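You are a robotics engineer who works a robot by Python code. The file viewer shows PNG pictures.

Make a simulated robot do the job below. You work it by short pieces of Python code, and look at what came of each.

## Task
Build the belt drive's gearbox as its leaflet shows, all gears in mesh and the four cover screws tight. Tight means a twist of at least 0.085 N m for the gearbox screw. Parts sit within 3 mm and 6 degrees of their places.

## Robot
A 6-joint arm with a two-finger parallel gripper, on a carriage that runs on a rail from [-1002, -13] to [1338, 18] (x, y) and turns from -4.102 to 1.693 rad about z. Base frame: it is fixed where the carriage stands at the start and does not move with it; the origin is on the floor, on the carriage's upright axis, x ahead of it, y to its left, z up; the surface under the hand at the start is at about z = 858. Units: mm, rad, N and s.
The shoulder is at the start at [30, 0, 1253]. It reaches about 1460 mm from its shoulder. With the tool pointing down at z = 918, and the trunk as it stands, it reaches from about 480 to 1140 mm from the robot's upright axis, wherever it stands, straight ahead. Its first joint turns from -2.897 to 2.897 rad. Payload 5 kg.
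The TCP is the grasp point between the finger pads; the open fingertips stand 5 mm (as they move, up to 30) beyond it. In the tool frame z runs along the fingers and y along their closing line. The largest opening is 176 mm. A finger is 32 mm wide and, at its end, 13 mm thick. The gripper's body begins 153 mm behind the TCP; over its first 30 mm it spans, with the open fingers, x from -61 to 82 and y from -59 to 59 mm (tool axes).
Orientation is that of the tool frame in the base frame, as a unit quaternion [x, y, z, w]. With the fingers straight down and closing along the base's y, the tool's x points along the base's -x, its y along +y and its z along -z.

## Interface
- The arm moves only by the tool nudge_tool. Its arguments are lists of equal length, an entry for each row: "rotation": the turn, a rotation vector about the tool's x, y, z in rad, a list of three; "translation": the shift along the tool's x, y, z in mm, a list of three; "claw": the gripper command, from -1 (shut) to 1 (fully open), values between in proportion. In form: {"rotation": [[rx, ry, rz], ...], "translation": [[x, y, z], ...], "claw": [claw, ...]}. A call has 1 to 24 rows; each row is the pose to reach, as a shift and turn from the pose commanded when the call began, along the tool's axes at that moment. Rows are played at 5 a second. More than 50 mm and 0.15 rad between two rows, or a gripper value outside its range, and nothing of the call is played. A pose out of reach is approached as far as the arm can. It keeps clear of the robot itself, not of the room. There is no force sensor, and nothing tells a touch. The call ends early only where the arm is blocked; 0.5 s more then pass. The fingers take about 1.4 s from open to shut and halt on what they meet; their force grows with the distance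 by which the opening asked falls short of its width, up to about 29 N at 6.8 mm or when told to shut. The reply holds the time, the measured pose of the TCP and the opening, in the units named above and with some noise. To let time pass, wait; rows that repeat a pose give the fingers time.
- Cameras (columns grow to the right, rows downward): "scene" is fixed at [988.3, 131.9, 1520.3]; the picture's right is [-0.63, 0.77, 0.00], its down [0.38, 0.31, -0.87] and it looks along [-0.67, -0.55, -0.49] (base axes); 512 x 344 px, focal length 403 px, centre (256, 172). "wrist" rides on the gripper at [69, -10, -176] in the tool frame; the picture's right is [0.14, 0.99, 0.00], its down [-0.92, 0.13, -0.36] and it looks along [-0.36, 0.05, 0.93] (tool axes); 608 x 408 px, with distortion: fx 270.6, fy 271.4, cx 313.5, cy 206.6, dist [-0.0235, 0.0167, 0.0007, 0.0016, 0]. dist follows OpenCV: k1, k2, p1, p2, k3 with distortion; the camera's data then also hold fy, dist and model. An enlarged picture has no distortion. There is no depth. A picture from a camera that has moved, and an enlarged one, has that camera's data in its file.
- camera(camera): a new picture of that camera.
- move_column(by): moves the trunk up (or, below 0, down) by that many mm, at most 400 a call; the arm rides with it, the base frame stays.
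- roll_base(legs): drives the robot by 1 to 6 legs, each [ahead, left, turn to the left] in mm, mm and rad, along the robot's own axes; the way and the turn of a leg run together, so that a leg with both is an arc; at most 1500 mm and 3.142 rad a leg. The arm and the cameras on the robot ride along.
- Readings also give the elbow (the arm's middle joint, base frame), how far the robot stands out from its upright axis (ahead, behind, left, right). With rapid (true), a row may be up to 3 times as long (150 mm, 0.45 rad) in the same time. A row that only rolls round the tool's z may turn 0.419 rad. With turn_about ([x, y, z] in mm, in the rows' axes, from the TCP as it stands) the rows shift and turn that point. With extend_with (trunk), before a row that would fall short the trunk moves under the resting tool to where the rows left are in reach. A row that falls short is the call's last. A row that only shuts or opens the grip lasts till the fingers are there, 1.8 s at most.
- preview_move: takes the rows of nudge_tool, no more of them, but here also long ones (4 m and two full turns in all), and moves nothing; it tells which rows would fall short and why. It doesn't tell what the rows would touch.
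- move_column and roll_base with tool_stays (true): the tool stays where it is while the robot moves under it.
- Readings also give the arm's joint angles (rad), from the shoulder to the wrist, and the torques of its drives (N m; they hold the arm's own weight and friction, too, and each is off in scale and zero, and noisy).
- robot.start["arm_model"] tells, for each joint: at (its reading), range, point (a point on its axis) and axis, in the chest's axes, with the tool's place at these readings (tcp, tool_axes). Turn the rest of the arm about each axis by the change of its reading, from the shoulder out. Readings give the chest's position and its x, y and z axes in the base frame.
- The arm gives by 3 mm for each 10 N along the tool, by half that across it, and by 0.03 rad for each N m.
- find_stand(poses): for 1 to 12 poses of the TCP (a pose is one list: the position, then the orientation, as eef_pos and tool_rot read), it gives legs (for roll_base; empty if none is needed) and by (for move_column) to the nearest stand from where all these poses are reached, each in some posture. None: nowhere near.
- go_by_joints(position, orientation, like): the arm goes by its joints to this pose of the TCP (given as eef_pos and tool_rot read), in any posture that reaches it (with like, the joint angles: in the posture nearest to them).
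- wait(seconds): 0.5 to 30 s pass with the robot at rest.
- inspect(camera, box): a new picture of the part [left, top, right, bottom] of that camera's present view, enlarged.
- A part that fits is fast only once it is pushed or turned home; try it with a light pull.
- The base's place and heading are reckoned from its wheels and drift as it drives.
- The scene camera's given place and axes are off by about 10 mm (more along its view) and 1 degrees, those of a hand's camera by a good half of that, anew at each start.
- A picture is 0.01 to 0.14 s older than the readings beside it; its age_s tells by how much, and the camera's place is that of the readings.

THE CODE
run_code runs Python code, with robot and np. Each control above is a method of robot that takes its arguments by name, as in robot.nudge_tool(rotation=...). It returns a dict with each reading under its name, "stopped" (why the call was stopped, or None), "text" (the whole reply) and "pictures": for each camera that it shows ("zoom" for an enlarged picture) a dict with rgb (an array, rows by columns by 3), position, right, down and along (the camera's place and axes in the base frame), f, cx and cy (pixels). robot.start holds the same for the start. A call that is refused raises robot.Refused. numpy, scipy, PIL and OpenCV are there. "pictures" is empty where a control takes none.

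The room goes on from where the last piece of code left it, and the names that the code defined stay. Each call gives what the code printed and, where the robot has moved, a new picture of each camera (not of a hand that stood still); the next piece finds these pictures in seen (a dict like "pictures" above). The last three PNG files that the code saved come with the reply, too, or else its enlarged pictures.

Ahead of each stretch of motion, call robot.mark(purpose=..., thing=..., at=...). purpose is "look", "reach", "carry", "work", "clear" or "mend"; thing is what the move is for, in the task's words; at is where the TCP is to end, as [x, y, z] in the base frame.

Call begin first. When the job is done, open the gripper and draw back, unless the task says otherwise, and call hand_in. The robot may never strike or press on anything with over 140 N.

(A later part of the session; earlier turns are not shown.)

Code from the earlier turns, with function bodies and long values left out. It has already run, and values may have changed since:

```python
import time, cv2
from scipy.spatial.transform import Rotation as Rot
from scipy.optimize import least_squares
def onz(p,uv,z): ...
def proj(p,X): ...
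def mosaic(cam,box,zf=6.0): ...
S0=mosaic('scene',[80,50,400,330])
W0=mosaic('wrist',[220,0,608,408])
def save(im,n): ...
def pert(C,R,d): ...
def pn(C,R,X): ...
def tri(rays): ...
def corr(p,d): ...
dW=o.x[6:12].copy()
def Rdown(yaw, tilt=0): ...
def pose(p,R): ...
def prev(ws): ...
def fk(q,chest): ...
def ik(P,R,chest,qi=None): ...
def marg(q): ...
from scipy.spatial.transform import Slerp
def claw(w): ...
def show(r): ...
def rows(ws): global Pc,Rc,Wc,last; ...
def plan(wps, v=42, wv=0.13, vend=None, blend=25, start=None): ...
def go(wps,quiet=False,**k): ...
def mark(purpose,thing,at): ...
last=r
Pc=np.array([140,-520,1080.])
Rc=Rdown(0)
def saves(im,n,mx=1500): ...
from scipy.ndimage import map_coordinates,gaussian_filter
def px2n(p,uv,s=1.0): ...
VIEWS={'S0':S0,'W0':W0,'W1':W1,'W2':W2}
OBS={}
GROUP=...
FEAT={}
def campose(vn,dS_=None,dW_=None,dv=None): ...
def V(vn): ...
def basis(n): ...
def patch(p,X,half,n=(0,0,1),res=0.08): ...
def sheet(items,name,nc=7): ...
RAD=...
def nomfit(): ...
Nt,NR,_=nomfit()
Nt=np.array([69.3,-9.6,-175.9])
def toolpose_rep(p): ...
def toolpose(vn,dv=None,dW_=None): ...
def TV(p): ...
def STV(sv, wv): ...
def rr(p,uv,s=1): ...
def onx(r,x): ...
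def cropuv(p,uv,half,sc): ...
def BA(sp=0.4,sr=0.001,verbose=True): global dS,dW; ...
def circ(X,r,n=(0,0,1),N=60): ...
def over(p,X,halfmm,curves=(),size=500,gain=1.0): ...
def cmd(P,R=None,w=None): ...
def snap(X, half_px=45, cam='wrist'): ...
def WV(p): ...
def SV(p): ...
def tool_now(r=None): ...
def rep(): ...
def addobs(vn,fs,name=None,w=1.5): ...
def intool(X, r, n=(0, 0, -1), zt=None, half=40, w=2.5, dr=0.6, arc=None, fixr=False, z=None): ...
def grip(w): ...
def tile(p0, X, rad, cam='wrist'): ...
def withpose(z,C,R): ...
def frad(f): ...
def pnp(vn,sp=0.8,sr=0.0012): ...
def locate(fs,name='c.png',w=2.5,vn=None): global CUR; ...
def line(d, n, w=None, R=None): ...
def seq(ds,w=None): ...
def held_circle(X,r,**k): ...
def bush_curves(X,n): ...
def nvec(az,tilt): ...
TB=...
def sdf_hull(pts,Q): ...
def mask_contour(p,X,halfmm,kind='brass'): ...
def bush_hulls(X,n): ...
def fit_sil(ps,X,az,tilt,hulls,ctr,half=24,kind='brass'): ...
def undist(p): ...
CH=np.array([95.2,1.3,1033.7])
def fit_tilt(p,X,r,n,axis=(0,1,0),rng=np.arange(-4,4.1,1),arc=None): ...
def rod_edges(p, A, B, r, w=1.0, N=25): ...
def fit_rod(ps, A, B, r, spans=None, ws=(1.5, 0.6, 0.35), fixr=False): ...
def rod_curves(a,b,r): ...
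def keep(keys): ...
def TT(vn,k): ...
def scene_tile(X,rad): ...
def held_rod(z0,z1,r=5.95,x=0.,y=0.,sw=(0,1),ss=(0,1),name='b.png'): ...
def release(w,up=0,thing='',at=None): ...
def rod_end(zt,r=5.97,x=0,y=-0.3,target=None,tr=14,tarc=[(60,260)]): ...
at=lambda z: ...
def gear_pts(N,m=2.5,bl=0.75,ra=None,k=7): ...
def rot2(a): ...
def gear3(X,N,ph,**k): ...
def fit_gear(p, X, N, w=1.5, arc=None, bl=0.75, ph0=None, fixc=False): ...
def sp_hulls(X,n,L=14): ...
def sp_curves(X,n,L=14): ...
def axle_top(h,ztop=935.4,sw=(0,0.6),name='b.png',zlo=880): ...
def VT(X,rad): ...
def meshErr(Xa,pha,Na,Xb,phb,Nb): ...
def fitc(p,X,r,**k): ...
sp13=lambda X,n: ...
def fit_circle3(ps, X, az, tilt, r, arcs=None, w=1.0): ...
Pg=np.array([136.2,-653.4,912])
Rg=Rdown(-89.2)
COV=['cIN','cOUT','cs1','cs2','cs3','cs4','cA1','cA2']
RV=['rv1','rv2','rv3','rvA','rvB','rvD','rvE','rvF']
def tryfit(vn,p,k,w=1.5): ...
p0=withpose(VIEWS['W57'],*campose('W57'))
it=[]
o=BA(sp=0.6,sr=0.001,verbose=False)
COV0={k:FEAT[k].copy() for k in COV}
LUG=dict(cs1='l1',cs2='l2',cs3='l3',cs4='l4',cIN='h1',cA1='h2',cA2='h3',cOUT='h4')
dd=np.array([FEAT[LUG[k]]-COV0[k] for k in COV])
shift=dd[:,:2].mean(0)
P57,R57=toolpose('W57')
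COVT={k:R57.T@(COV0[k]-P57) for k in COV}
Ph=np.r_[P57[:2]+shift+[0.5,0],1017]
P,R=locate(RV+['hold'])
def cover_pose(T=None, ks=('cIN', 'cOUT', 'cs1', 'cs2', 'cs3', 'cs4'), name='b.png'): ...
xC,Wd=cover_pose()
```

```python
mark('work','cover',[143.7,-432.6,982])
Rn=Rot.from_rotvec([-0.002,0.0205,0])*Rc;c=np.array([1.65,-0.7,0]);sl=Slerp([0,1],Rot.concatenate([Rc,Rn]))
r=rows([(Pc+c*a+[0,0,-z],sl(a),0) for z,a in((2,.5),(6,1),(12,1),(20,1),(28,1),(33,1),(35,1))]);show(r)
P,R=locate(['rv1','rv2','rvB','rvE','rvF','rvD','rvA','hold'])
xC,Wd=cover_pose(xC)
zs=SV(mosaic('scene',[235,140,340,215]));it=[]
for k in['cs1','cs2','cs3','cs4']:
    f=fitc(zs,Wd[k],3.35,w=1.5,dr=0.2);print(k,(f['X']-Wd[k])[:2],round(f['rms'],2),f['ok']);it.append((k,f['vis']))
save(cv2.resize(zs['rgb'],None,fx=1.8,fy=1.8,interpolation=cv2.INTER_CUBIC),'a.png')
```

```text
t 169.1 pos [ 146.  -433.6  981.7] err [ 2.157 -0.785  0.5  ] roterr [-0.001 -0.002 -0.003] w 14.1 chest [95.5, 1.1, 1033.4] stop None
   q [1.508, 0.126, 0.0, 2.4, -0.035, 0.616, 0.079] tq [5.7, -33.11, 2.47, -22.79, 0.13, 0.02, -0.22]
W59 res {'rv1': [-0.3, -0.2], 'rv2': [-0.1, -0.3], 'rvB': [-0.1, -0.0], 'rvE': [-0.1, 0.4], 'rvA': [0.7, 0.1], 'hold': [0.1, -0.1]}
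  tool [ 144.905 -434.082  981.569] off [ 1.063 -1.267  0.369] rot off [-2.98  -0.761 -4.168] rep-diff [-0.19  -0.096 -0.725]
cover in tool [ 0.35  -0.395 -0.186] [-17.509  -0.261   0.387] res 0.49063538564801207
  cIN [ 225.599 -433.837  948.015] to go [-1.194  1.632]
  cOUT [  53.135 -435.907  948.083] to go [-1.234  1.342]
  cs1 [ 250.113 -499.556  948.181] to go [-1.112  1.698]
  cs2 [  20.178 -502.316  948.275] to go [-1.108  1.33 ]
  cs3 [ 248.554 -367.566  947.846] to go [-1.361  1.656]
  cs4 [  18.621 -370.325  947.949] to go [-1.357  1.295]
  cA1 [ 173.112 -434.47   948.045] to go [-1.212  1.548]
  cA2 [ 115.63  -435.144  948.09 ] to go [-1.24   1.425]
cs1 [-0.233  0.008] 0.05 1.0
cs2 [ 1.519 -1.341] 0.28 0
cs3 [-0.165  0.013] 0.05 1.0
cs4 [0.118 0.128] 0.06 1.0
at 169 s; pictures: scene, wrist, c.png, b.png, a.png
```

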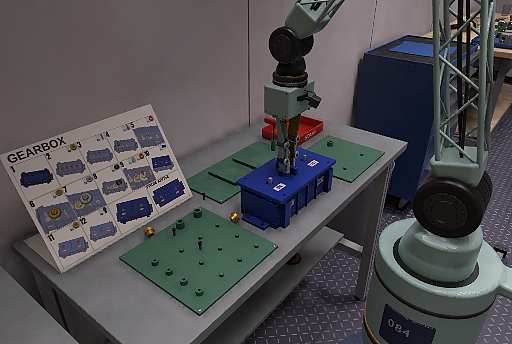

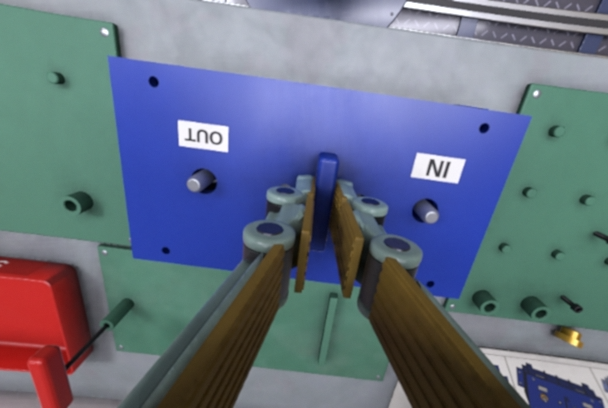

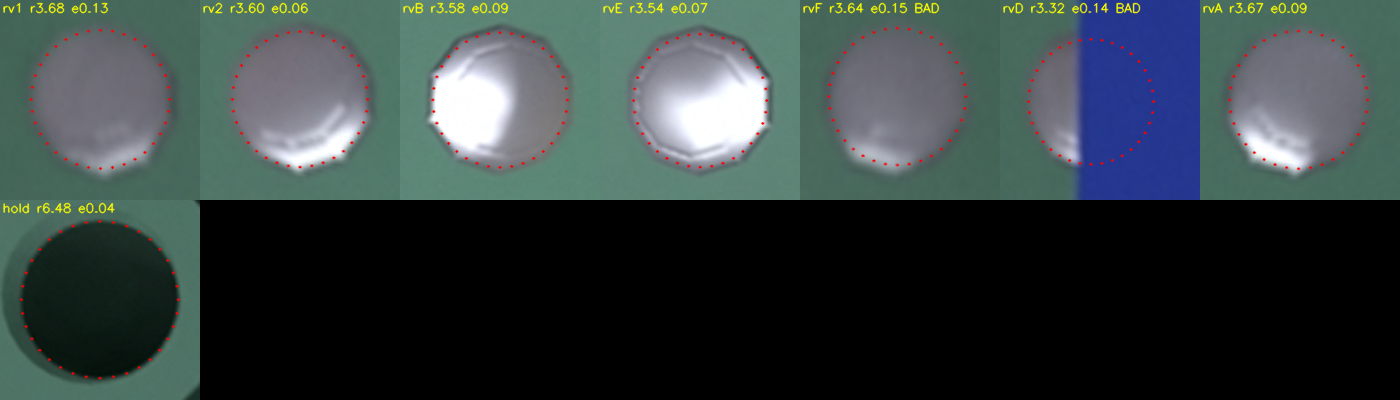

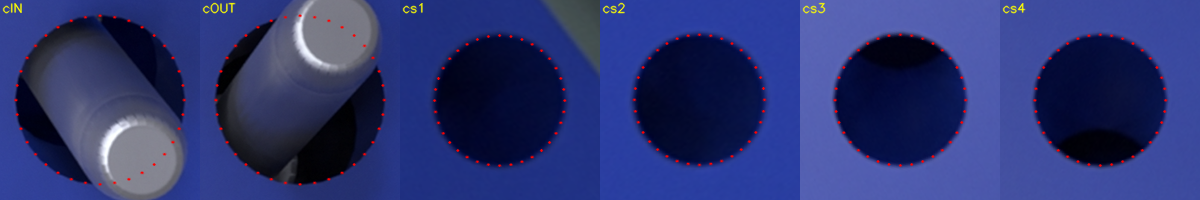

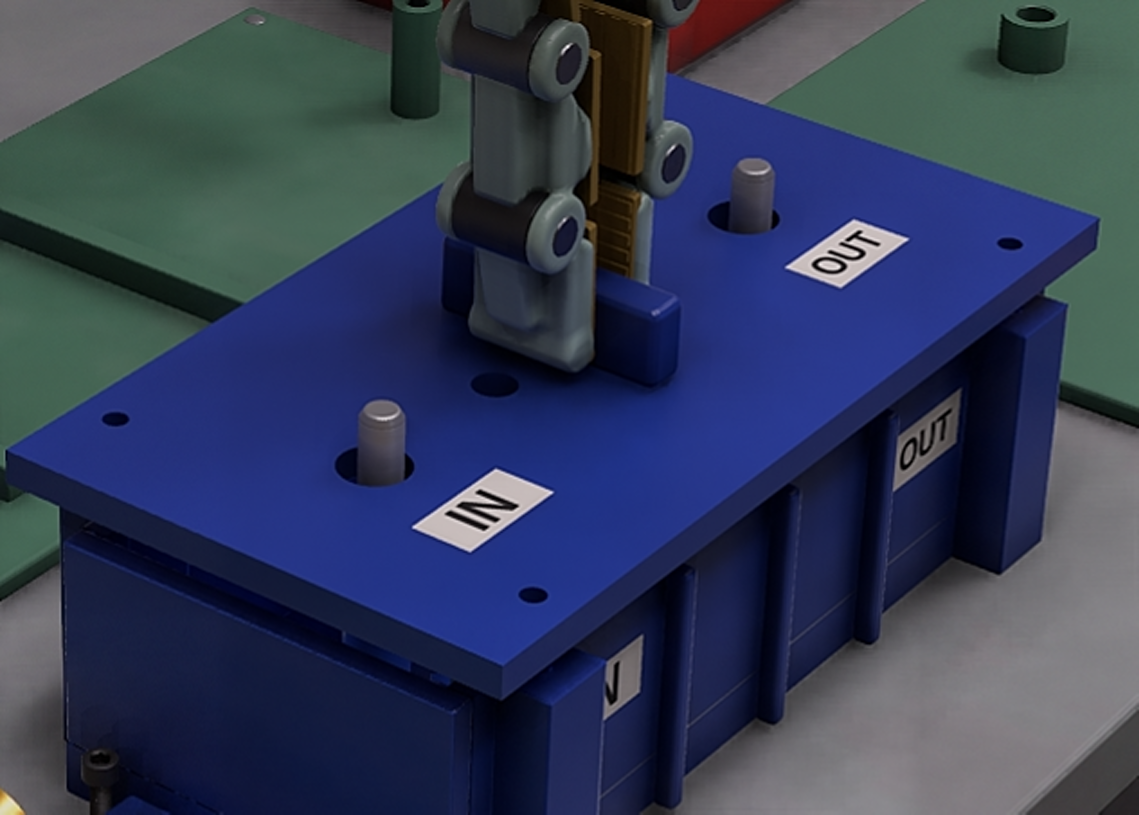

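```python
mark('work','cover',[143.7,-432.5,971])
Rn=Rot.from_rotvec([0.001,0,0.0016])*Rc;c=np.array([-1.0,1.45,0])
r=rows([(Pc+c+[0,0,-z],Rn,0) for z in(0.5,2,4,7,9.5)]);show(r)
P,R=locate(['rv1','rv2','rvB','rvE','rvF','rvA','hold'],None)
xC,Wd=cover_pose(xC)
zs=SV(mosaic('scene',[235,140,340,215]))
for k in['cs1','cs3','cs4']:
    f=fitc(zs,Wd[k],3.35,w=1.5,dr=0.2);print(k,(f['X']-Wd[k])[:2],round(f['rms'],2),f['ok'])
save(cv2.resize(zs['rgb'],None,fx=1.8,fy=1.8,interpolation=cv2.INTER_CUBIC),'a.png')
```

```text
t 170.5 pos [ 143.5 -433.2  972.8] err [ 0.657 -1.835  1.1  ] roterr [0.004 0.006 0.004] w 14.1 chest [95.4, 1.1, 1033.4] stop None
   q [1.508, 0.14, 0.0, 2.407, -0.042, 0.599, 0.077] tq [5.35, -33.94, 3.23, -23.13, -0.38, -0.52, 0.05]
W60 res {'rv1': [0.1, 0.2], 'rv2': [-0.6, -0.5], 'rvB': [-0.3, 0.2], 'rvE': [0.1, 0.0], 'rvA': [1.1, -0.1], 'hold': [0.1, 0.1]}
  tool [ 143.565 -433.131  972.947] off [ 0.722 -1.766  1.247] rot off [0.369 3.954 3.425] rep-diff [-0.358 -0.558  0.037]
cover in tool [ 0.347 -0.389 -0.174] [-17.717  -0.322   0.471] res 0.601340560875685
  cIN [ 224.099 -432.008  939.02 ] to go [ 0.306 -0.196]
  cOUT [  51.664 -435.65   939.854] to go [0.237 1.085]
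  cs1 [ 249.21  -497.502  938.792] to go [-0.209 -0.357]
  cs2 [  19.313 -502.357  939.907] to go [-0.243  1.371]
  cs3 [ 246.45  -365.531  939.034] to go [ 0.743 -0.379]
  cs4 [  16.554 -370.385  940.158] to go [0.71  1.355]
  cA1 [ 171.621 -433.12   939.283] to go [0.279 0.198]
  cA2 [ 114.149 -434.317  939.583] to go [0.242 0.598]
cs1 [-0.045 -0.074] 0.05 1.0
cs3 [-0.036 -0.139] 0.08 1.0
cs4 [ 0.073 -0.042] 0.06 1.0
at 170 s; pictures: scene, wrist, b.png, a.png
```

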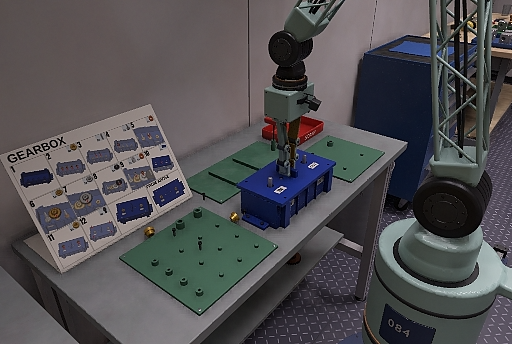

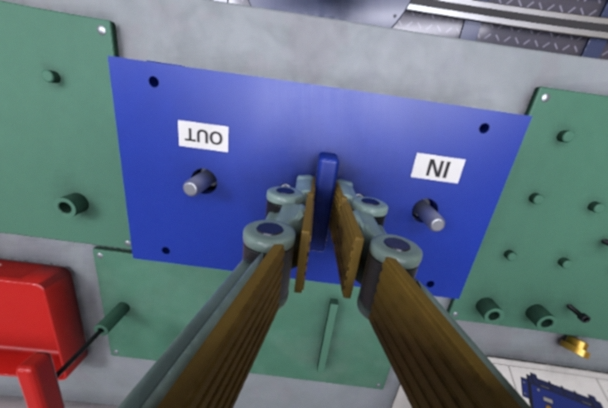

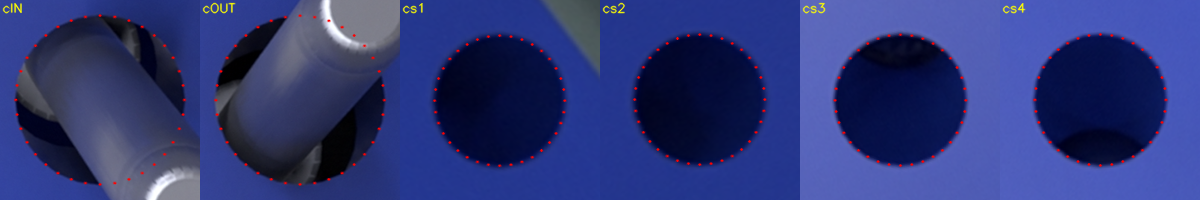

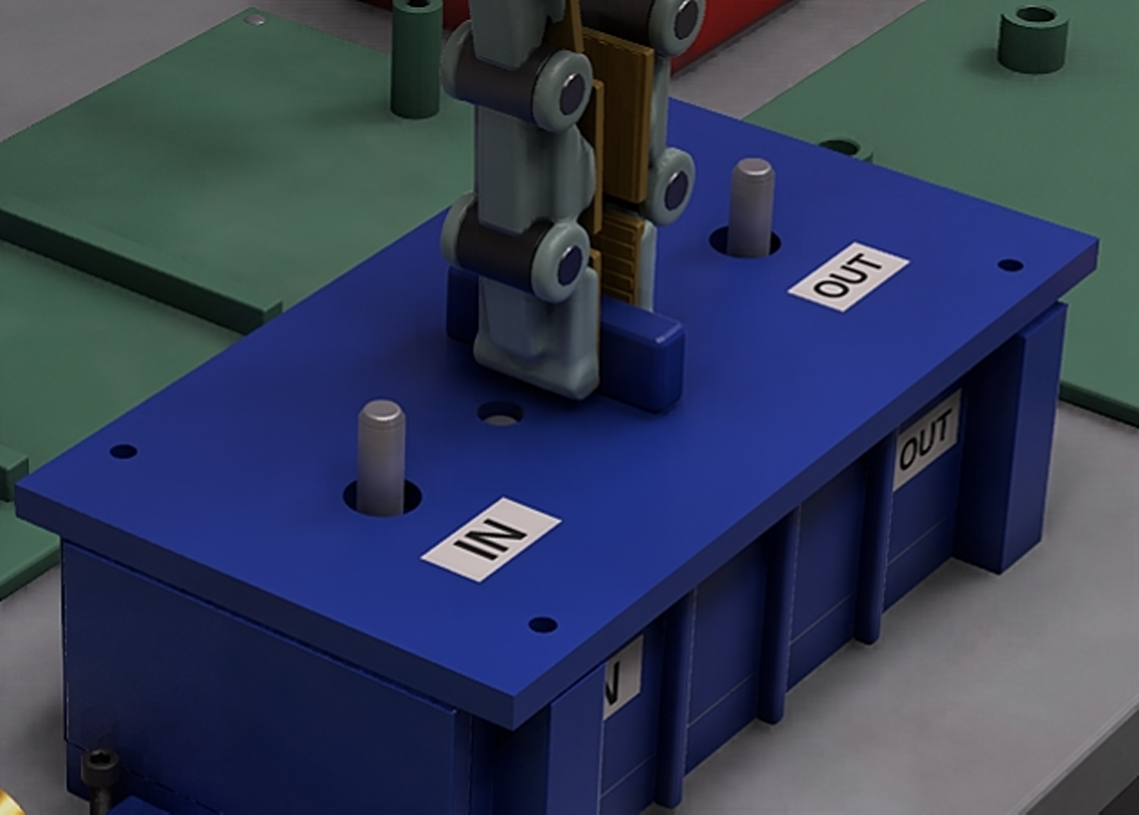

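```python
mark('work','cover',[143.7,-432.6,971])
Rn=Rot.from_rotvec([0,-0.001,-0.0035])*Rc;c=np.array([0.15,0.3,0])
r=rows([(Pc+c+[0,0,-z],Rn,0) for z in(0.5,1.2)]);show(r)
P,R=locate(['rv1','rv2','rvB','rvE','rvF','rvA','hold'],None)
xC,Wd=cover_pose(xC)
```

```text
t 171.2 pos [ 142.7 -432.4  970. ] err [-0.293 -1.335 -0.5  ] roterr [ 0.004  0.002 -0.001] w 14.1 chest [95.4, 1.1, 1033.4] stop None
   q [1.51, 0.141, 0.0, 2.41, -0.037, 0.595, 0.079] tq [4.53, -34.03, 2.81, -21.59, -0.16, -0.08, 0.1]
W61 res {'rv2': [-0.2, -0.4], 'rvB': [-0.2, 0.5], 'rvE': [-0.3, -0.0], 'rvA': [1.0, -0.3], 'hold': [0.3, 0.3]}
  tool [ 143.261 -432.686  971.292] off [ 0.269 -1.622  0.792] rot off [ 1.062  1.169 -2.741] rep-diff [ 0.204  0.306 -0.549]
cover in tool [ 0.353 -0.389 -0.173] [-17.578  -0.361   0.472] res 0.5665642864714309
  cIN [ 223.931 -432.315  937.658] to go [0.474 0.11 ]
  cOUT [  51.466 -434.289  937.863] to go [ 0.435 -0.275]
  cs1 [ 248.408 -498.048  937.478] to go [0.593 0.189]
  cs2 [  18.472 -500.681  937.754] to go [ 0.598 -0.306]
  cs3 [ 246.923 -366.057  937.797] to go [0.27  0.147]
  cs4 [  16.988 -368.689  938.082] to go [ 0.275 -0.342]
  cA1 [ 171.444 -432.919  937.729] to go [ 0.456 -0.003]
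  cA2 [ 113.962 -433.561  937.82 ] to go [ 0.429 -0.158]
at 171 s; pictures: scene, wrist, b.png
```

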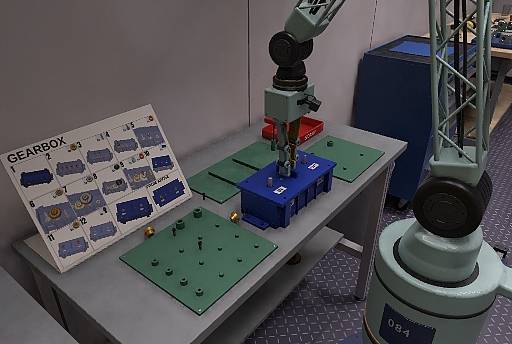

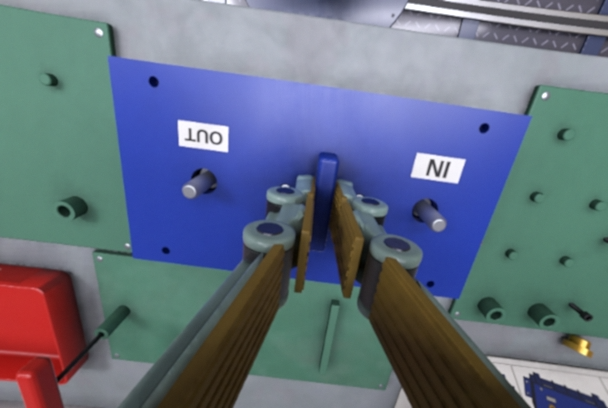

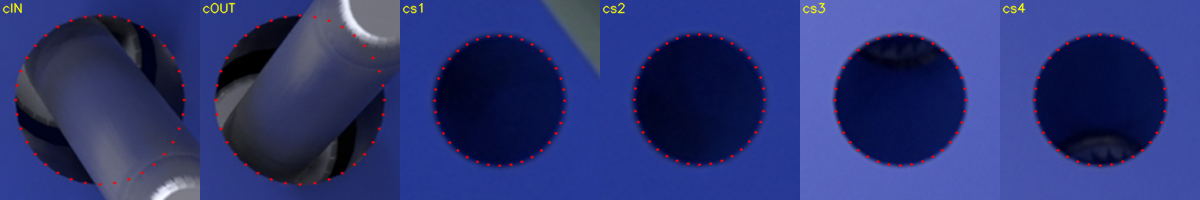

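```python
mark('work','cover',[143.7,-432.7,970.5])
r=rows(seq([[0.35,0,-0.8],[0.35,0,-2.8]]));show(r)
P,R=locate(['rv1','rv2','rvB','rvE','rvF','rvA','hold'],None)
xC,Wd=cover_pose(xC)
```

```text
t 171.8 pos [ 144.  -430.7  970.2] err [0.657 0.365 2.5  ] roterr [ 0.001  0.002 -0.001] w 14.1 chest [95.4, 1.4, 1033.5] stop None
   q [1.508, 0.141, 0.0, 2.412, -0.037, 0.592, 0.08] tq [5.25, -31.3, 2.78, -19.79, 0.14, -0.6, -0.13]
W62 res {'rv1': [-0.4, -0.1], 'rv2': [-0.1, -0.8], 'rvB': [-0.1, 0.2], 'rvE': [-0.3, 0.5], 'rvA': [1.0, -0.2], 'hold': [0.4, 0.1]}
  tool [ 144.282 -432.127  970.962] off [ 0.94  -1.063  3.262] rot off [-0.303  1.326 -2.541] rep-diff [ 1.029  0.621 -0.08 ]
cover in tool [ 0.357 -0.386 -0.152] [-18.605  -0.498   0.402] res 0.6475415996221036
  cIN [ 224.95  -431.775  937.378] to go [-0.544 -0.429]
  cOUT [  52.485 -433.797  937.435] to go [-0.584 -0.768]
  cs1 [ 249.445 -497.502  937.317] to go [-0.444 -0.357]
  cs2 [  19.509 -500.198  937.397] to go [-0.439 -0.789]
  cs3 [ 247.923 -365.511  937.437] to go [-0.731 -0.399]
  cs4 [  17.989 -368.205  937.526] to go [-0.726 -0.825]
  cA1 [ 172.463 -432.394  937.404] to go [-0.563 -0.528]
  cA2 [ 114.981 -433.052  937.446] to go [-0.59  -0.667]
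at 172 s; pictures: scene, wrist, b.png
```

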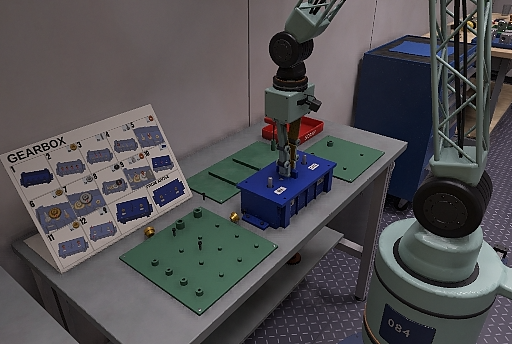

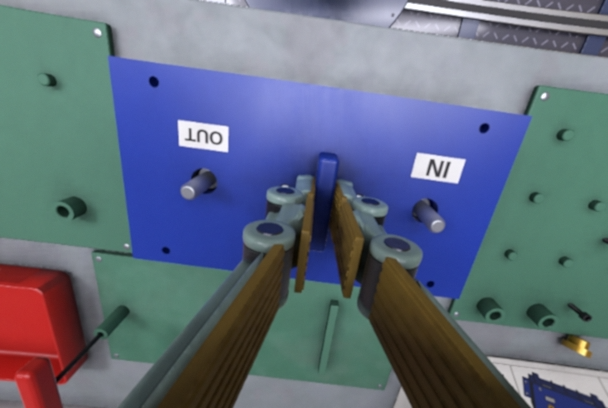

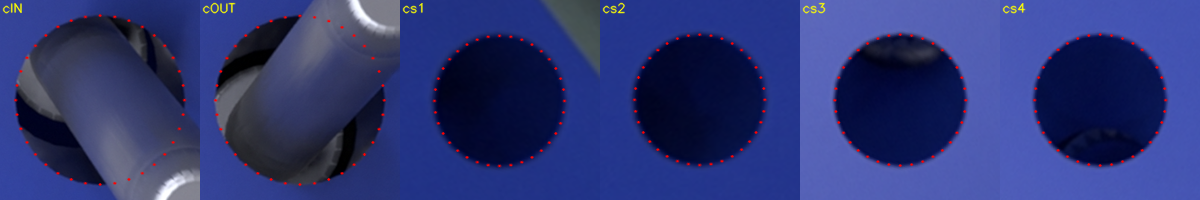

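```python
mark('work','cover',[143.7,-432.7,971])
r=rows(seq([[-0.35,-0.35,1.4],[-0.6,-0.6,1.4]]));show(r)
P,R=locate(['rv1','rv2','rvB','rvE','rvF','rvA','hold'],None)
xC,Wd=cover_pose(xC)
```

```text
t 172.5 pos [ 144.9 -431.7  970.1] err [ 2.157 -0.035  1.   ] roterr [ 0.004  0.002 -0.001] w 14.1 chest [95.4, 1.1, 1033.4] stop None
   q [1.51, 0.143, 0.0, 2.409, -0.037, 0.595, 0.079] tq [5.26, -34.3, 2.97, -21.42, -0.11, -0.36, 0.06]
W63 res {'rv2': [-0.3, -0.6], 'rvB': [-0.2, 0.4], 'rvE': [-0.2, 0.1], 'rvA': [1.2, -0.1], 'hold': [0.4, 0.0]}
  tool [ 143.525 -433.104  971.225] off [ 0.782 -1.44   2.125] rot off [ 0.659  1.29  -3.001] rep-diff [-0.752 -0.411 -0.779]
cover in tool [ 0.349 -0.39  -0.122] [-18.134  -1.621   0.442] res 0.6641967174627247
  cIN [ 224.189 -432.768  937.576] to go [0.217 0.563]
  cOUT [  51.723 -434.705  937.707] to go [0.178 0.14 ]
  cs1 [ 248.652 -498.506  937.516] to go [0.35  0.648]
  cs2 [  18.715 -501.089  937.693] to go [0.355 0.103]
  cs3 [ 247.195 -366.515  937.615] to go [-0.002  0.605]
  cs4 [  17.259 -369.096  937.801] to go [0.004 0.066]
  cA1 [ 171.701 -433.361  937.625] to go [0.199 0.438]
  cA2 [ 114.219 -433.99   937.69 ] to go [0.172 0.271]
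at 173 s; pictures: scene, wrist, b.png
```

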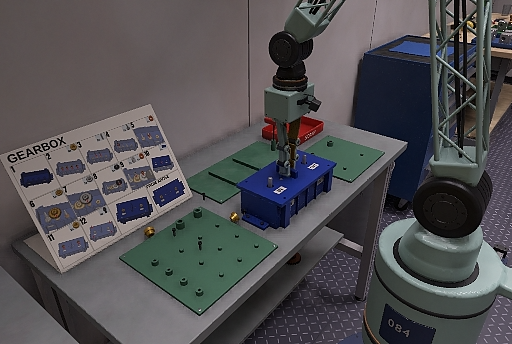

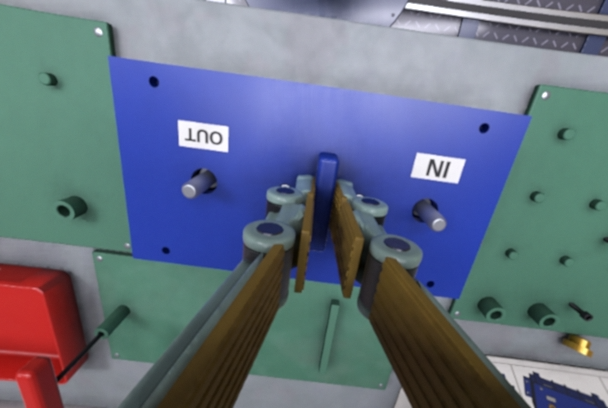

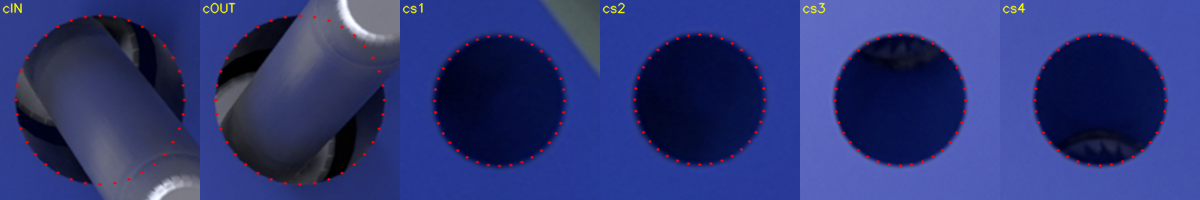

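```python
for k in COV:
    FEAT['C'+k[1:]]=Wd[k]*[1,1,0]+[0,0,937.45];RAD['C'+k[1:]]=RAD[k]
GROUP['cov2']=['C'+k[1:] for k in COV]
# leaflet plane: bottom edge on the table, and the slope that makes two views agree
pS=V('S0');pW=undist(V('W27'));pW2=V('W2')
e0=onz(pS,proj(corr(S0,np.zeros(6)),[600-415/1.5,-880+326/1.5,858]),848.4);e1=onz(pS,proj(corr(S0,np.zeros(6)),[600-0/1.5,-880+335/1.5,858]),848.4);print(e0,e1)
ex=(e1-e0)/np.linalg.norm(e1-e0);ey=np.cross(ex,[0,0,1]);print(ex,ey)
def leaf(p,lean,off):
    up=np.cos(np.radians(lean))*np.array([0,0,1])+np.sin(np.radians(lean))*ey
    A,B=np.meshgrid(np.arange(10,220,0.7),np.arange(5,110,0.7));uv=(proj(p,e0+off*ey+A[...,None]*ex+B[...,None]*up)-0.5).astype(np.float32)
    g=cv2.remap(p['rgb'],uv[...,0],uv[...,1],cv2.INTER_LINEAR).mean(-1);g=gaussian_filter(g,1)-gaussian_filter(g,8);return (g-g.mean())/g.std()
best=max(((np.mean(leaf(pS,l,o_)*leaf(pW2,l,o_)),l,o_) for l in np.arange(15,55,1.) for o_ in(-4,-3,-2,-1,0,1,2)));print(best)
LEAN=best[1];ln=np.cos(np.radians(LEAN))*(-ey)+np.sin(np.radians(LEAN))*np.array([0,0,1]);L0=e0+best[2]*ey
def hand_pts(w):
    pts=[]
    for sy in(-1,1):
        for sx in(-1,1):
            pts+=[[sx*16,sy*w/2,31],[sx*16,sy*(w/2+13),31]]
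            for z in(-14,-64):
                for a in np.arange(0,6.28,0.8): pts.append([sx*17.5,sy*(w/2+18.5+12*np.cos(a)),z+12*np.sin(a)])
    for x in(-61,82):
        for y in(-59,59):
            for z in(-153,-260): pts.append([x,y,z])
    pts+=[[95,y,z] for y in(-30,10) for z in(-165,-215)]
    for a in np.arange(0,6.28,0.5):
        for z in(-270,-333,-400): pts.append([80*np.cos(a),80*np.sin(a),z])
    return np.array(pts,float)
X,n=TB['A'];n=nvec(-109.9,66)
for t in(10,15,20):
    Rg=Rdown(-109.9,t);Pg=X-7.5*n-Rg.apply([12,0,29.3]);H=Pg+Rg.apply(hand_pts(38));d=(H-L0)@ln
    print(t,Pg,'leaflet clearance',d.min(),hand_pts(38)[d.argmin()],'lowest',H[:,2].min(),ik(Pg,Rg,CH,last['joint angles'])[0])
    Ri=Rdown(0,t-66);Xt=Rg.inv().apply(X-Pg);Pi=FEAT['COUT']+[0,0,8+4]-Ri.apply(Xt);q,c=ik(Pi,Ri,CH,[1.9,.3,0,2.4,.5,.6,-2.4]);print('  place',Pi,q,marg(q).min(),(Pi+Ri.apply(hand_pts(28)))[:,2].min())
```

```text
[ 308.864 -665.486  848.4  ] [ 589.849 -660.426  848.4  ]
[1.    0.018 0.   ] [ 0.018 -1.     0.   ]
(np.float64(0.48987633977894), np.float64(22.0), -4)
10 [ 503.629 -627.148  887.367] leaflet clearance 1.0792062969459408 [ -61.   59. -153.] lowest 854.0595218641078 [1.087 0.632 0.    1.767 0.169 0.868 0.714]
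  place [  34.143 -434.705  968.283] [ 2.271  0.514  0.     2.259  0.736  1.235 -2.846] 0.1562814888803783 937.6832217738796
15 [ 502.856 -629.281  885.792] leaflet clearance -14.791707811457385 [ -61.   59. -153.] lowest 851.7068368513405 [1.116 0.664 0.    1.718 0.23  0.956 0.651]
  place [  36.505 -434.705  969.715] [ 2.244  0.465  0.     2.273  0.72   1.172 -2.802] 0.20017547791787926 937.7715714893875
20 [ 502.134 -631.277  884.025] leaflet clearance -30.33507992682712 [ -61.   59. -153.] lowest 849.4218025504478 [1.142 0.699 0.    1.669 0.281 1.045 0.601]
  place [  38.982 -434.705  970.936] [ 2.212  0.417  0.     2.287  0.7    1.107 -2.753] 0.24927300240837935 937.8917215688651
at 173 s; pictures: none, as the robot has not moved
```

```python
def leaf(p,lean,off,rot=0.8):
    ex=np.array([np.cos(np.radians(rot)),np.sin(np.radians(rot)),0]);ey=np.cross(ex,[0,0,1])
    up=np.cos(np.radians(lean))*np.array([0,0,1])+np.sin(np.radians(lean))*ey
    A,B=np.meshgrid(np.arange(30,220,0.7),np.arange(10,75,0.7));uv=(proj(p,e0+off*ey+A[...,None]*ex+B[...,None]*up)-0.5).astype(np.float32)
    g=cv2.remap(p['rgb'],uv[...,0],uv[...,1],cv2.INTER_LINEAR).mean(-1);g=gaussian_filter(g,1.5)-gaussian_filter(g,8);return (g-g.mean())/g.std()
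sc=sorted([(round(float(np.mean(leaf(pS,l,o_)*leaf(pW2,l,o_))),3),l,o_) for l in np.arange(15,45,1.) for o_ in np.arange(-12,4,1.)])[::-1];print(sc[:5])
LEAN=sc[0][1];ex=np.array([np.cos(.014),np.sin(.014),0]);ey=np.cross(ex,[0,0,1]);ln=np.cos(np.radians(LEAN))*(-ey)+np.sin(np.radians(LEAN))*np.array([0,0,1]);L0=e0+sc[0][2]*ey
for yaw,ts in((-109.9,(0,5,10)),):
  for t in ts:
    for xo in(12,9):
        Rg=Rdown(yaw,t);Pg=X-7.5*n-Rg.apply([xo,0,29.3]);H=Pg+Rg.apply(hand_pts(38));d=(H-L0)@ln
        Ri=Rdown(0,t-66);Xt=Rg.inv().apply(X-Pg);Pi=FEAT['COUT']+[0,0,8]-Ri.apply(Xt);q,c=ik(Pi+[0,0,6],Ri,CH,[1.9,.3,0,2.4,.5,.6,-2.4]);Hp=Pi+Ri.apply(hand_pts(28))
        print(t,xo,'leaflet',round(d.min(),1),hand_pts(38)[d.argmin()],'lowest',round(H[:,2].min(),1),'| place',q,round(marg(q).min(),2),'corner below seat',round(937.45-Hp[:,2].min(),1))
```

```text
[(0.791, np.float64(29.0), np.float64(-10.0)), (0.789, np.float64(31.0), np.float64(-11.0)), (0.788, np.float64(30.0), np.float64(-11.0)), (0.788, np.float64(28.0), np.float64(-9.0)), (0.787, np.float64(32.0), np.float64(-12.0))]
0 12 leaflet 8.5 [-16.  32.  31.] lowest 858.9 | place [ 2.313  0.613  0.     2.231  0.76   1.361 -2.919] 0.08 corner below seat 3.8
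0 9 leaflet 11.0 [-16.  32.  31.] lowest 858.9 | place [ 2.314  0.618  0.     2.23   0.759  1.358 -2.922] 0.08 corner below seat 6.6
5 12 leaflet 7.5 [-16.  32.  31.] lowest 856.5 | place [ 2.294  0.562  0.     2.245  0.749  1.3   -2.883] 0.12 corner below seat 3.8
5 9 leaflet 10.1 [-16.  32.  31.] lowest 856.7 | place [ 2.295  0.567  0.     2.244  0.748  1.298 -2.886] 0.12 corner below seat 6.4
10 12 leaflet 6.8 [-16.  32.  31.] lowest 854.1 | place [ 2.271  0.511  0.     2.258  0.735  1.238 -2.843] 0.16 corner below seat 3.8
10 9 leaflet 9.4 [-16.  32.  31.] lowest 854.6 | place [ 2.273  0.516  0.     2.257  0.734  1.236 -2.846] 0.16 corner below seat 6.3
at 173 s; pictures: none, as the robot has not moved
```

```python
Rg=Rdown(-109.9,10);Pg=X-7.5*n-Rg.apply([10.5,0,29.3]);H=Pg+Rg.apply(hand_pts(38));d=(H-L0)@ln;print(np.sort(d)[:6],d[hand_pts(38)[:,2]<-100].min())
r=release(30,0,'cover')
OFF=np.array([1.0,-0.3,1.0]);ROFF=Rot.from_rotvec([0.0,0.001,-0.001])
Ppre=Pg+[0,0,28]
mark('reach','fifth bushing',Pg)
r=go([cmd([143.5,-433,1020],Rdown(-89),30),cmd([400,-560,1010],Rdown(-105,4),38),cmd(Pg+[0,8,75],Rg),cmd(Ppre)],vend=8,blend=20)
P,R=locate(['k1','k2','rvA','rvC'])
zc=VT(X,45);vn=CUR[2]
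v=fit_sil([V('S0'),V('W2'),V('W3'),TT('W16','A')],X,-109.9,66,bush_hulls,X-8*n)
save(np.hstack([over(zc,X,60,bush_curves(X,n),700),over(scene_tile(X+[0,0,20],60),X+[0,0,20],60,[],700,1.3)]),'b.png')
```

```text
[ 8.094 12.114 14.679 16.236 16.44  19.814] 21.409473306685953
opened 29.7
t 176.8 pos [ 505.6 -625.1  916.5] err [2.468 0.359 1.873] roterr [-0.     0.004  0.004] w 37.5 chest [95.4, 1.3, 1033.5] stop None
   q [1.082, 0.604, 0.0, 1.749, 0.159, 0.916, 0.726] tq [4.4, -59.87, 2.79, -20.6, 0.36, 0.36, 0.08]
W64 res {'k1': [-0.2, 0.8], 'rvA': [-0.1, 0.0], 'rvC': [0.2, -0.3]}
  tool [ 504.48  -625.807  915.307] off [ 1.348 -0.348  0.679] rot off [-0.764  5.953  3.247] rep-diff [ 0.208 -0.038 -0.226]
[ 507.172 -617.63   864.044 -109.837   66.195] med 0.2196493858788976
at 177 s; pictures: scene, wrist, c.png, b.png
```

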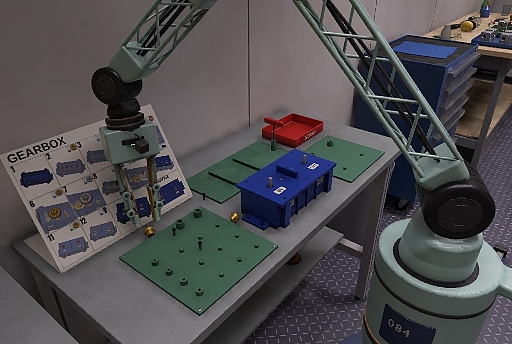

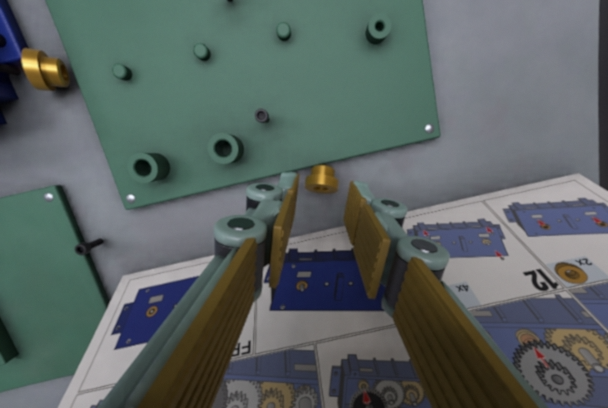

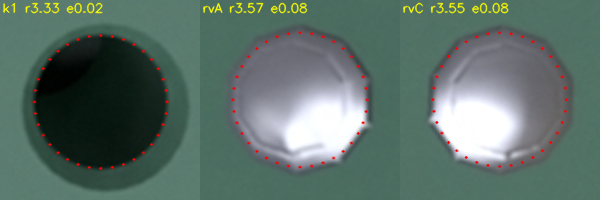

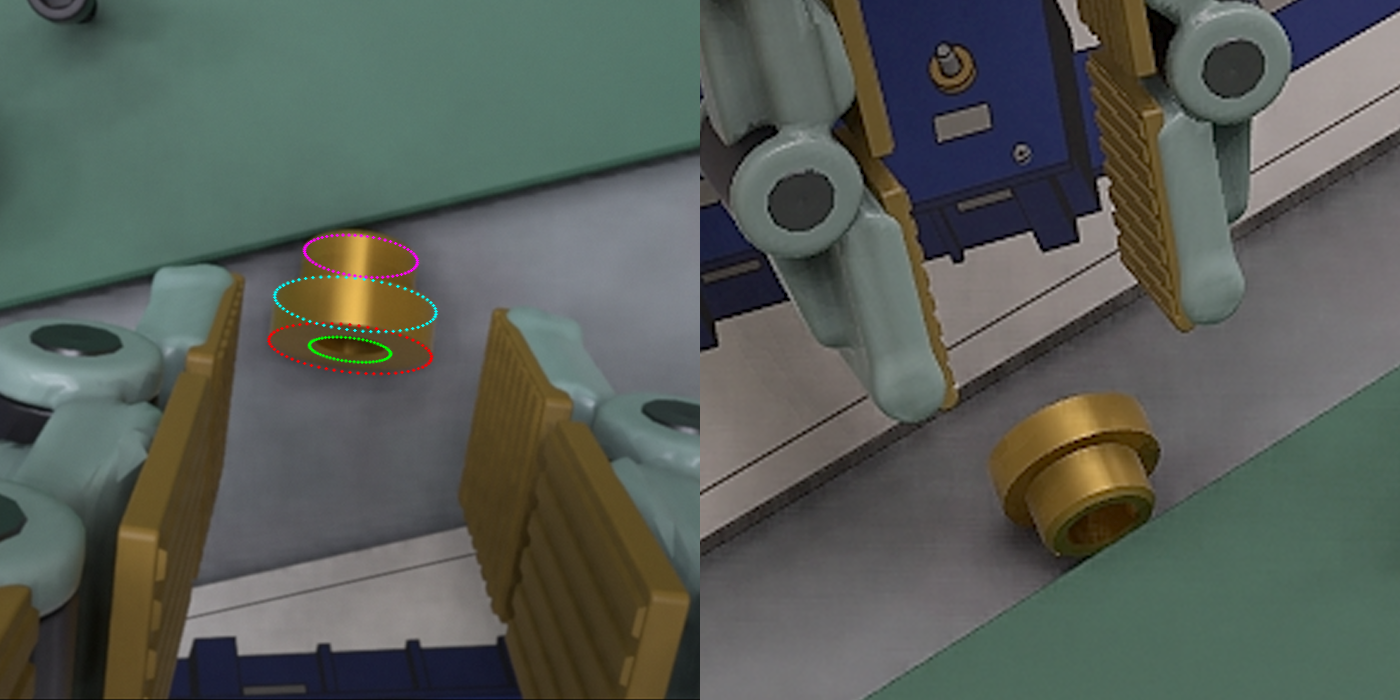

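```python
keep(dict(scr1=(FEAT['scr1']-[0,0,10],18),scr3=(FEAT['scr3']-[0,0,10],18),B=(TB['B'][0],25)))
mark('reach','fifth bushing',Pg)
d=Pg-P;r=rows([(Pc+d*[1,1,a],Rc,38) for a in(0.25,0.6,0.87,1)]);show(r)
P,R=locate(['k1','rvA','rvC'],None);print('want',Pg)
Xt=R.inv().apply(X-P);nt=R.inv().apply(n);print(Xt,nt,Xt-8*nt)
save(np.hstack([over(VT(X,35),X,40,bush_curves(X,n),600),over(scene_tile(X,40),X,40,[],600,1.3)]),'b.png')
```

```text
t 178.0 pos [ 503.6 -625.3  885.9] err [ 0.817  0.111 -1.048] roterr [-0.002  0.003  0.004] w 37.5 chest [95.4, 1.3, 1033.5] stop None
   q [1.082, 0.63, 0.0, 1.772, 0.164, 0.866, 0.714] tq [4.95, -61.09, 3.03, -20.26, 0.44, 0.39, -0.01]
W65 res {'rvA': [-0.0, -0.0], 'rvC': [0.1, 0.0]}
  tool [ 502.413 -625.007  886.675] off [-0.37   0.404 -0.273] rot off [-2.728  4.613  3.278] rep-diff [-0.657 -0.136 -1.314]
want [ 504.132 -625.759  887.627]
[ 4.412  1.965 24.124] [-0.831 -0.005 -0.556] [11.061  2.004 28.572]
at 178 s; pictures: scene, wrist, b.png
```

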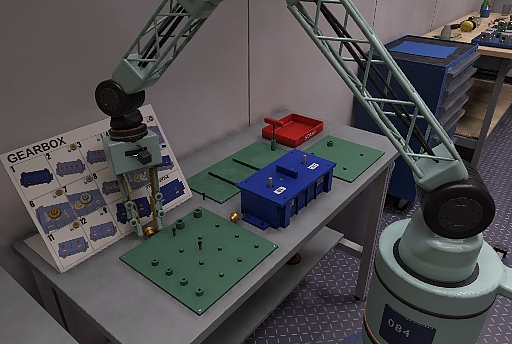

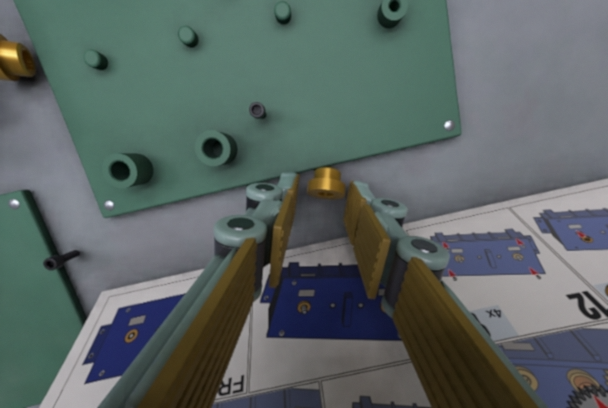

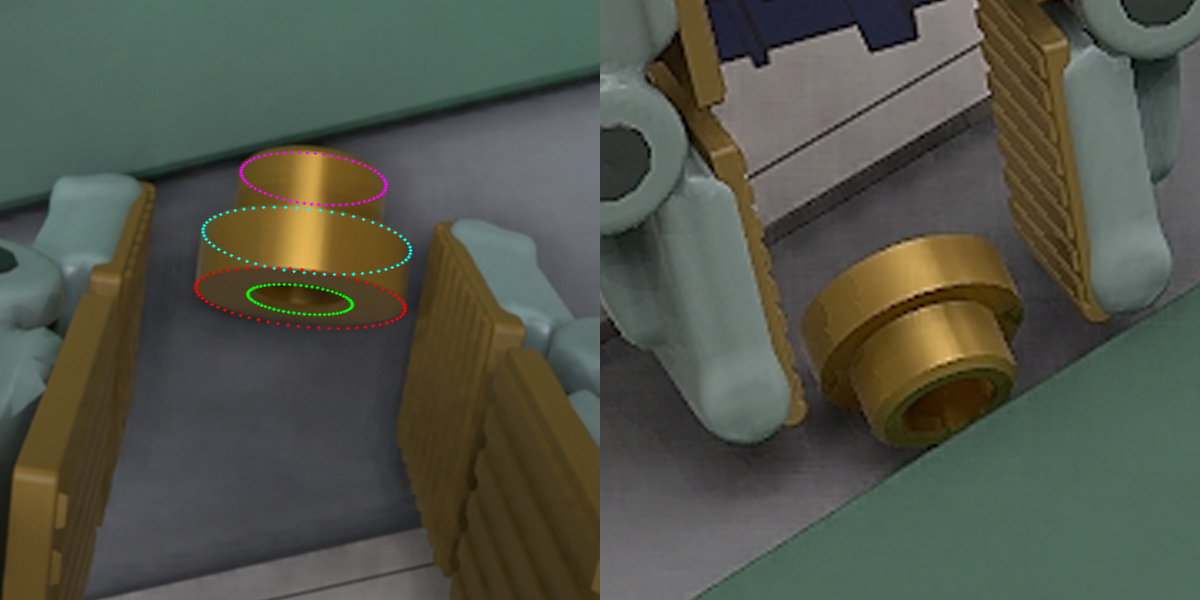

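```python
def check(ws,q=None,w=28):
    q=q or last['joint angles'];mm=9;dq=0;low=[]
    for P_,R_,_ in ws:
        q2,c=ik(P_,R_,CH,q);dq=max(dq,np.abs(q2-q).max());q=q2;mm=min(mm,marg(q).min());low.append(round((P_+R_.apply(hand_pts(w)))[:,2].min()))
    print('rows',len(ws),'joint margin',round(mm,3),'max step',round(dq,2),'end',q,'lowest',low);return mm
d=Rc.apply([0,1.4,0]);r=rows([(Pc+d,Rc,34),(Pc+d,Rc,0)]);print(r['grip_width'])
Xt=Xt*[1,0,1];Ri=Rdown(-15,-56.2);print(Ri.apply(nt))
h=np.array([52.2,-434.2,964.6]);Ph=h+[0,0,18+7]-Ri.apply(Xt);OFF=np.array([0.3,-0.5,0.8]);ROFF=Rot.identity()
way=[(Pc+[3,8,60],Rc),cmd([430,-575,1020],Rdown(-95,-3)),cmd([200,-480,1040],Rdown(-45,-35)),cmd(Ph+[0,0,25],Ri),cmd(Ph)]
if check(plan(way,vend=8,blend=25))>0.04:
    mark('carry','fifth bushing',Ph)
    r=go(way,vend=8,blend=25)
    C2=['Cs1','Cs2','Cs3','Cs4','CIN','CA1','CA2']
    P,R=locate(['Cs2','Cs4','Cs3','Cs1','rvD','rvE','rv2','hold'])
    Xw=P+R.apply(Xt);nw=R.apply(nt);print(Xw,nw)
    zc=VT(Xw-[0,0,22],40);zs=scene_tile(Xw-[0,0,22],40)
    cv=bush_curves(Xw,nw)+[np.vstack([circ(h-[0,0,2],6),circ(np.r_[h[:2],937.45],6)])]
    save(np.hstack([over(zc,Xw-[0,0,22],38,cv,700),over(zs,Xw-[0,0,22],38,cv,700,1.3)]),'b.png')
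```

```text
28.0
[-0.001 -0.005  1.   ]
rows 21 joint margin 0.016 max step 0.53 end [ 2.354  0.402  0.     2.372  0.887  1.191 -2.8  ] lowest [874, 905, 935, 962, 984, 988, 989, 991, 993, 995, 998, 1001, 1004, 1003, 1002, 1001, 1001, 1000, 997, 984, 975]
at 179 s; pictures: scene, wrist
```

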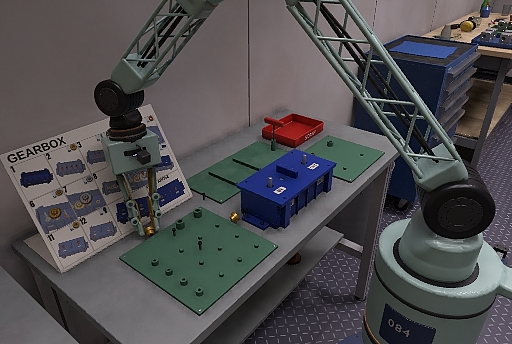

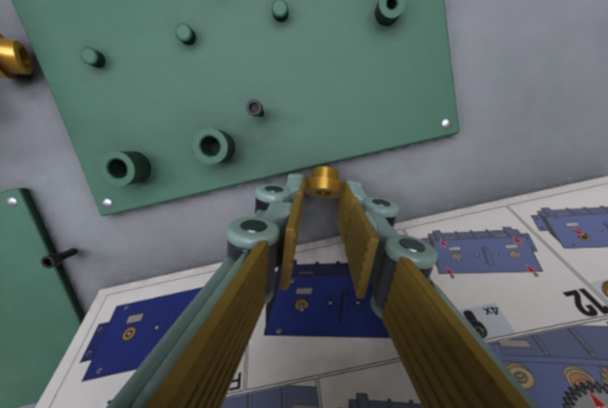

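```python
Ri=Rdown(-6,-56.2);Ph=h+[0,0,18+7]-Ri.apply(Xt)
way=[(Pc+[3,8,60],Rc),cmd([430,-580,1020],Rdown(-85,6)),cmd([220,-530,1040],Rdown(-22,-6)),cmd([90,-480,1040],Rdown(-8,-35)),cmd(Ph+[0,0,22],Ri),cmd(Ph)]
if check(plan(way,vend=8,blend=25))>0.04:
    mark('carry','fifth bushing',Ph)
    r=go(way,vend=8,blend=25)
    P,R=locate(['Cs2','Cs4','Cs3','Cs1','rvD','rvE','rv2','hold'])
    Xw=P+R.apply(Xt);nw=R.apply(nt);print(Xw,nw)
    zc=VT(Xw-[0,0,22],40);zs=scene_tile(Xw-[0,0,22],40)
    cv=bush_curves(Xw,nw)+[np.vstack([circ(h-[0,0,2],6),circ(np.r_[h[:2],937.45],6)])]
    save(np.hstack([over(zc,Xw-[0,0,22],38,cv,700),over(zs,Xw-[0,0,22],38,cv,700,1.3)]),'b.png')
```

```text
rows 24 joint margin 0.209 max step 0.32 end [ 2.307  0.435  0.     2.292  0.784  1.253 -2.793] lowest [874, 907, 932, 954, 975, 988, 990, 993, 995, 998, 1000, 1002, 1004, 1006, 1005, 1004, 1004, 1004, 1003, 1000, 999, 996, 984, 975]
t 184.1 pos [  35.5 -432.7 1005.6] err [ 1.096 -0.839 -0.286] roterr [0.004 0.005 0.   ] w 28.0 chest [95.4, 1.4, 1033.5] stop None
   q [2.3, 0.433, 0.0, 2.29, 0.784, 1.251, -2.784] tq [4.39, -43.3, 2.65, -13.52, 1.11, 2.76, 0.0]
W66 res {'Cs2': [-0.1, 0.1], 'Cs4': [0.1, -0.0]}
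  tool [  32.968 -433.204 1005.742] off [-1.436 -1.343 -0.145] rot off [ 5.34   1.868 -1.309] rep-diff [ 0.453  0.646 -0.73 ]
[  50.429 -434.974  988.613] [ 0.002 -0.01   1.   ]
at 184 s; pictures: scene, wrist, c.png, b.png
```

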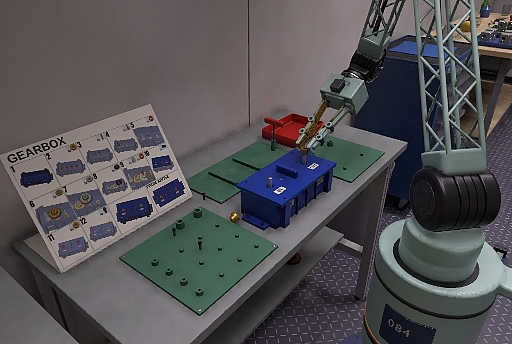

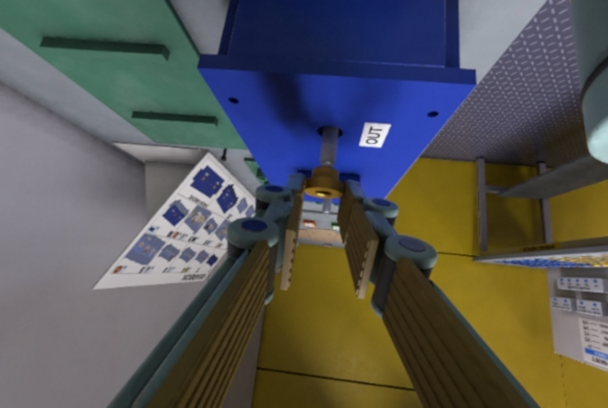

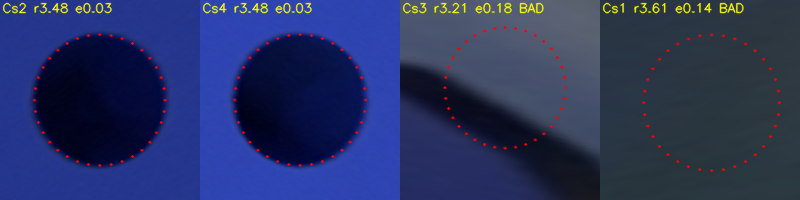

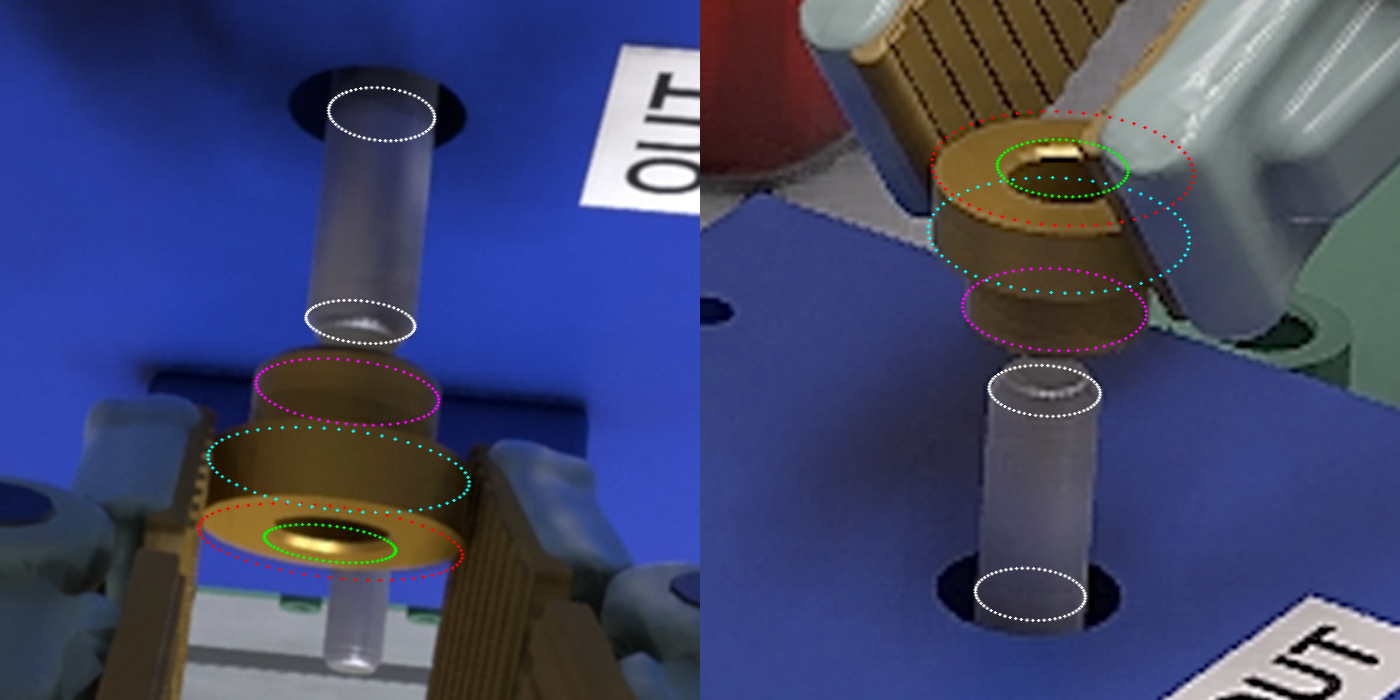

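```python
Xw2=Xw-[0,0,0.8]
fw=fitc(zc,Xw2,14,w=1.2,fixr=True,arc=[(125,235),(315,45)]);fs=fitc(zs,Xw2,14,w=1.2,fixr=True,arc=[(220,60)])
Xb=tri([(p['position'],f_['X']-p['position']) for p,f_ in((zc,fw),(zs,fs))]);print(fw['X'],fs['X'],Xb,fw['rms'],fs['rms'])
a,b,_=fit_rod([zc,zs],np.r_[h[:2],941],np.r_[h[:2],961],5.97,fixr=True)
a2,b2,_=fit_rod([zc,zs],Xb-[0,0,16.5],Xb-[0,0,13],9.85,ws=(0.8,0.4))
print('to go',b-Xb,b-a2)
cv=bush_curves(Xb,nw)+[np.vstack(rod_curves(a,b,6))]
save(np.hstack([over(zc,Xw-[0,0,22],38,cv,700),over(zs,Xw-[0,0,22],38,cv,700,1.3)]),'b.png')
```

```text
[  49.865 -435.27   987.813] [  50.559 -434.687  987.813] [  50.09  -435.134  987.634] 0.17686385305576383 0.18904913679279284
rod [  52.405 -434.044  941.   ] [  52.183 -434.175  961.   ] r 5.97 med 0.031 lean deg [-0.635 -0.377]
rod [  49.644 -434.855  971.134] [  49.628 -434.861  974.634] r 10.12 med 0.035 lean deg [-0.259 -0.103]
to go [  2.093   0.958 -26.634] [  2.539   0.68  -10.134]
at 184 s; pictures: b.png
```

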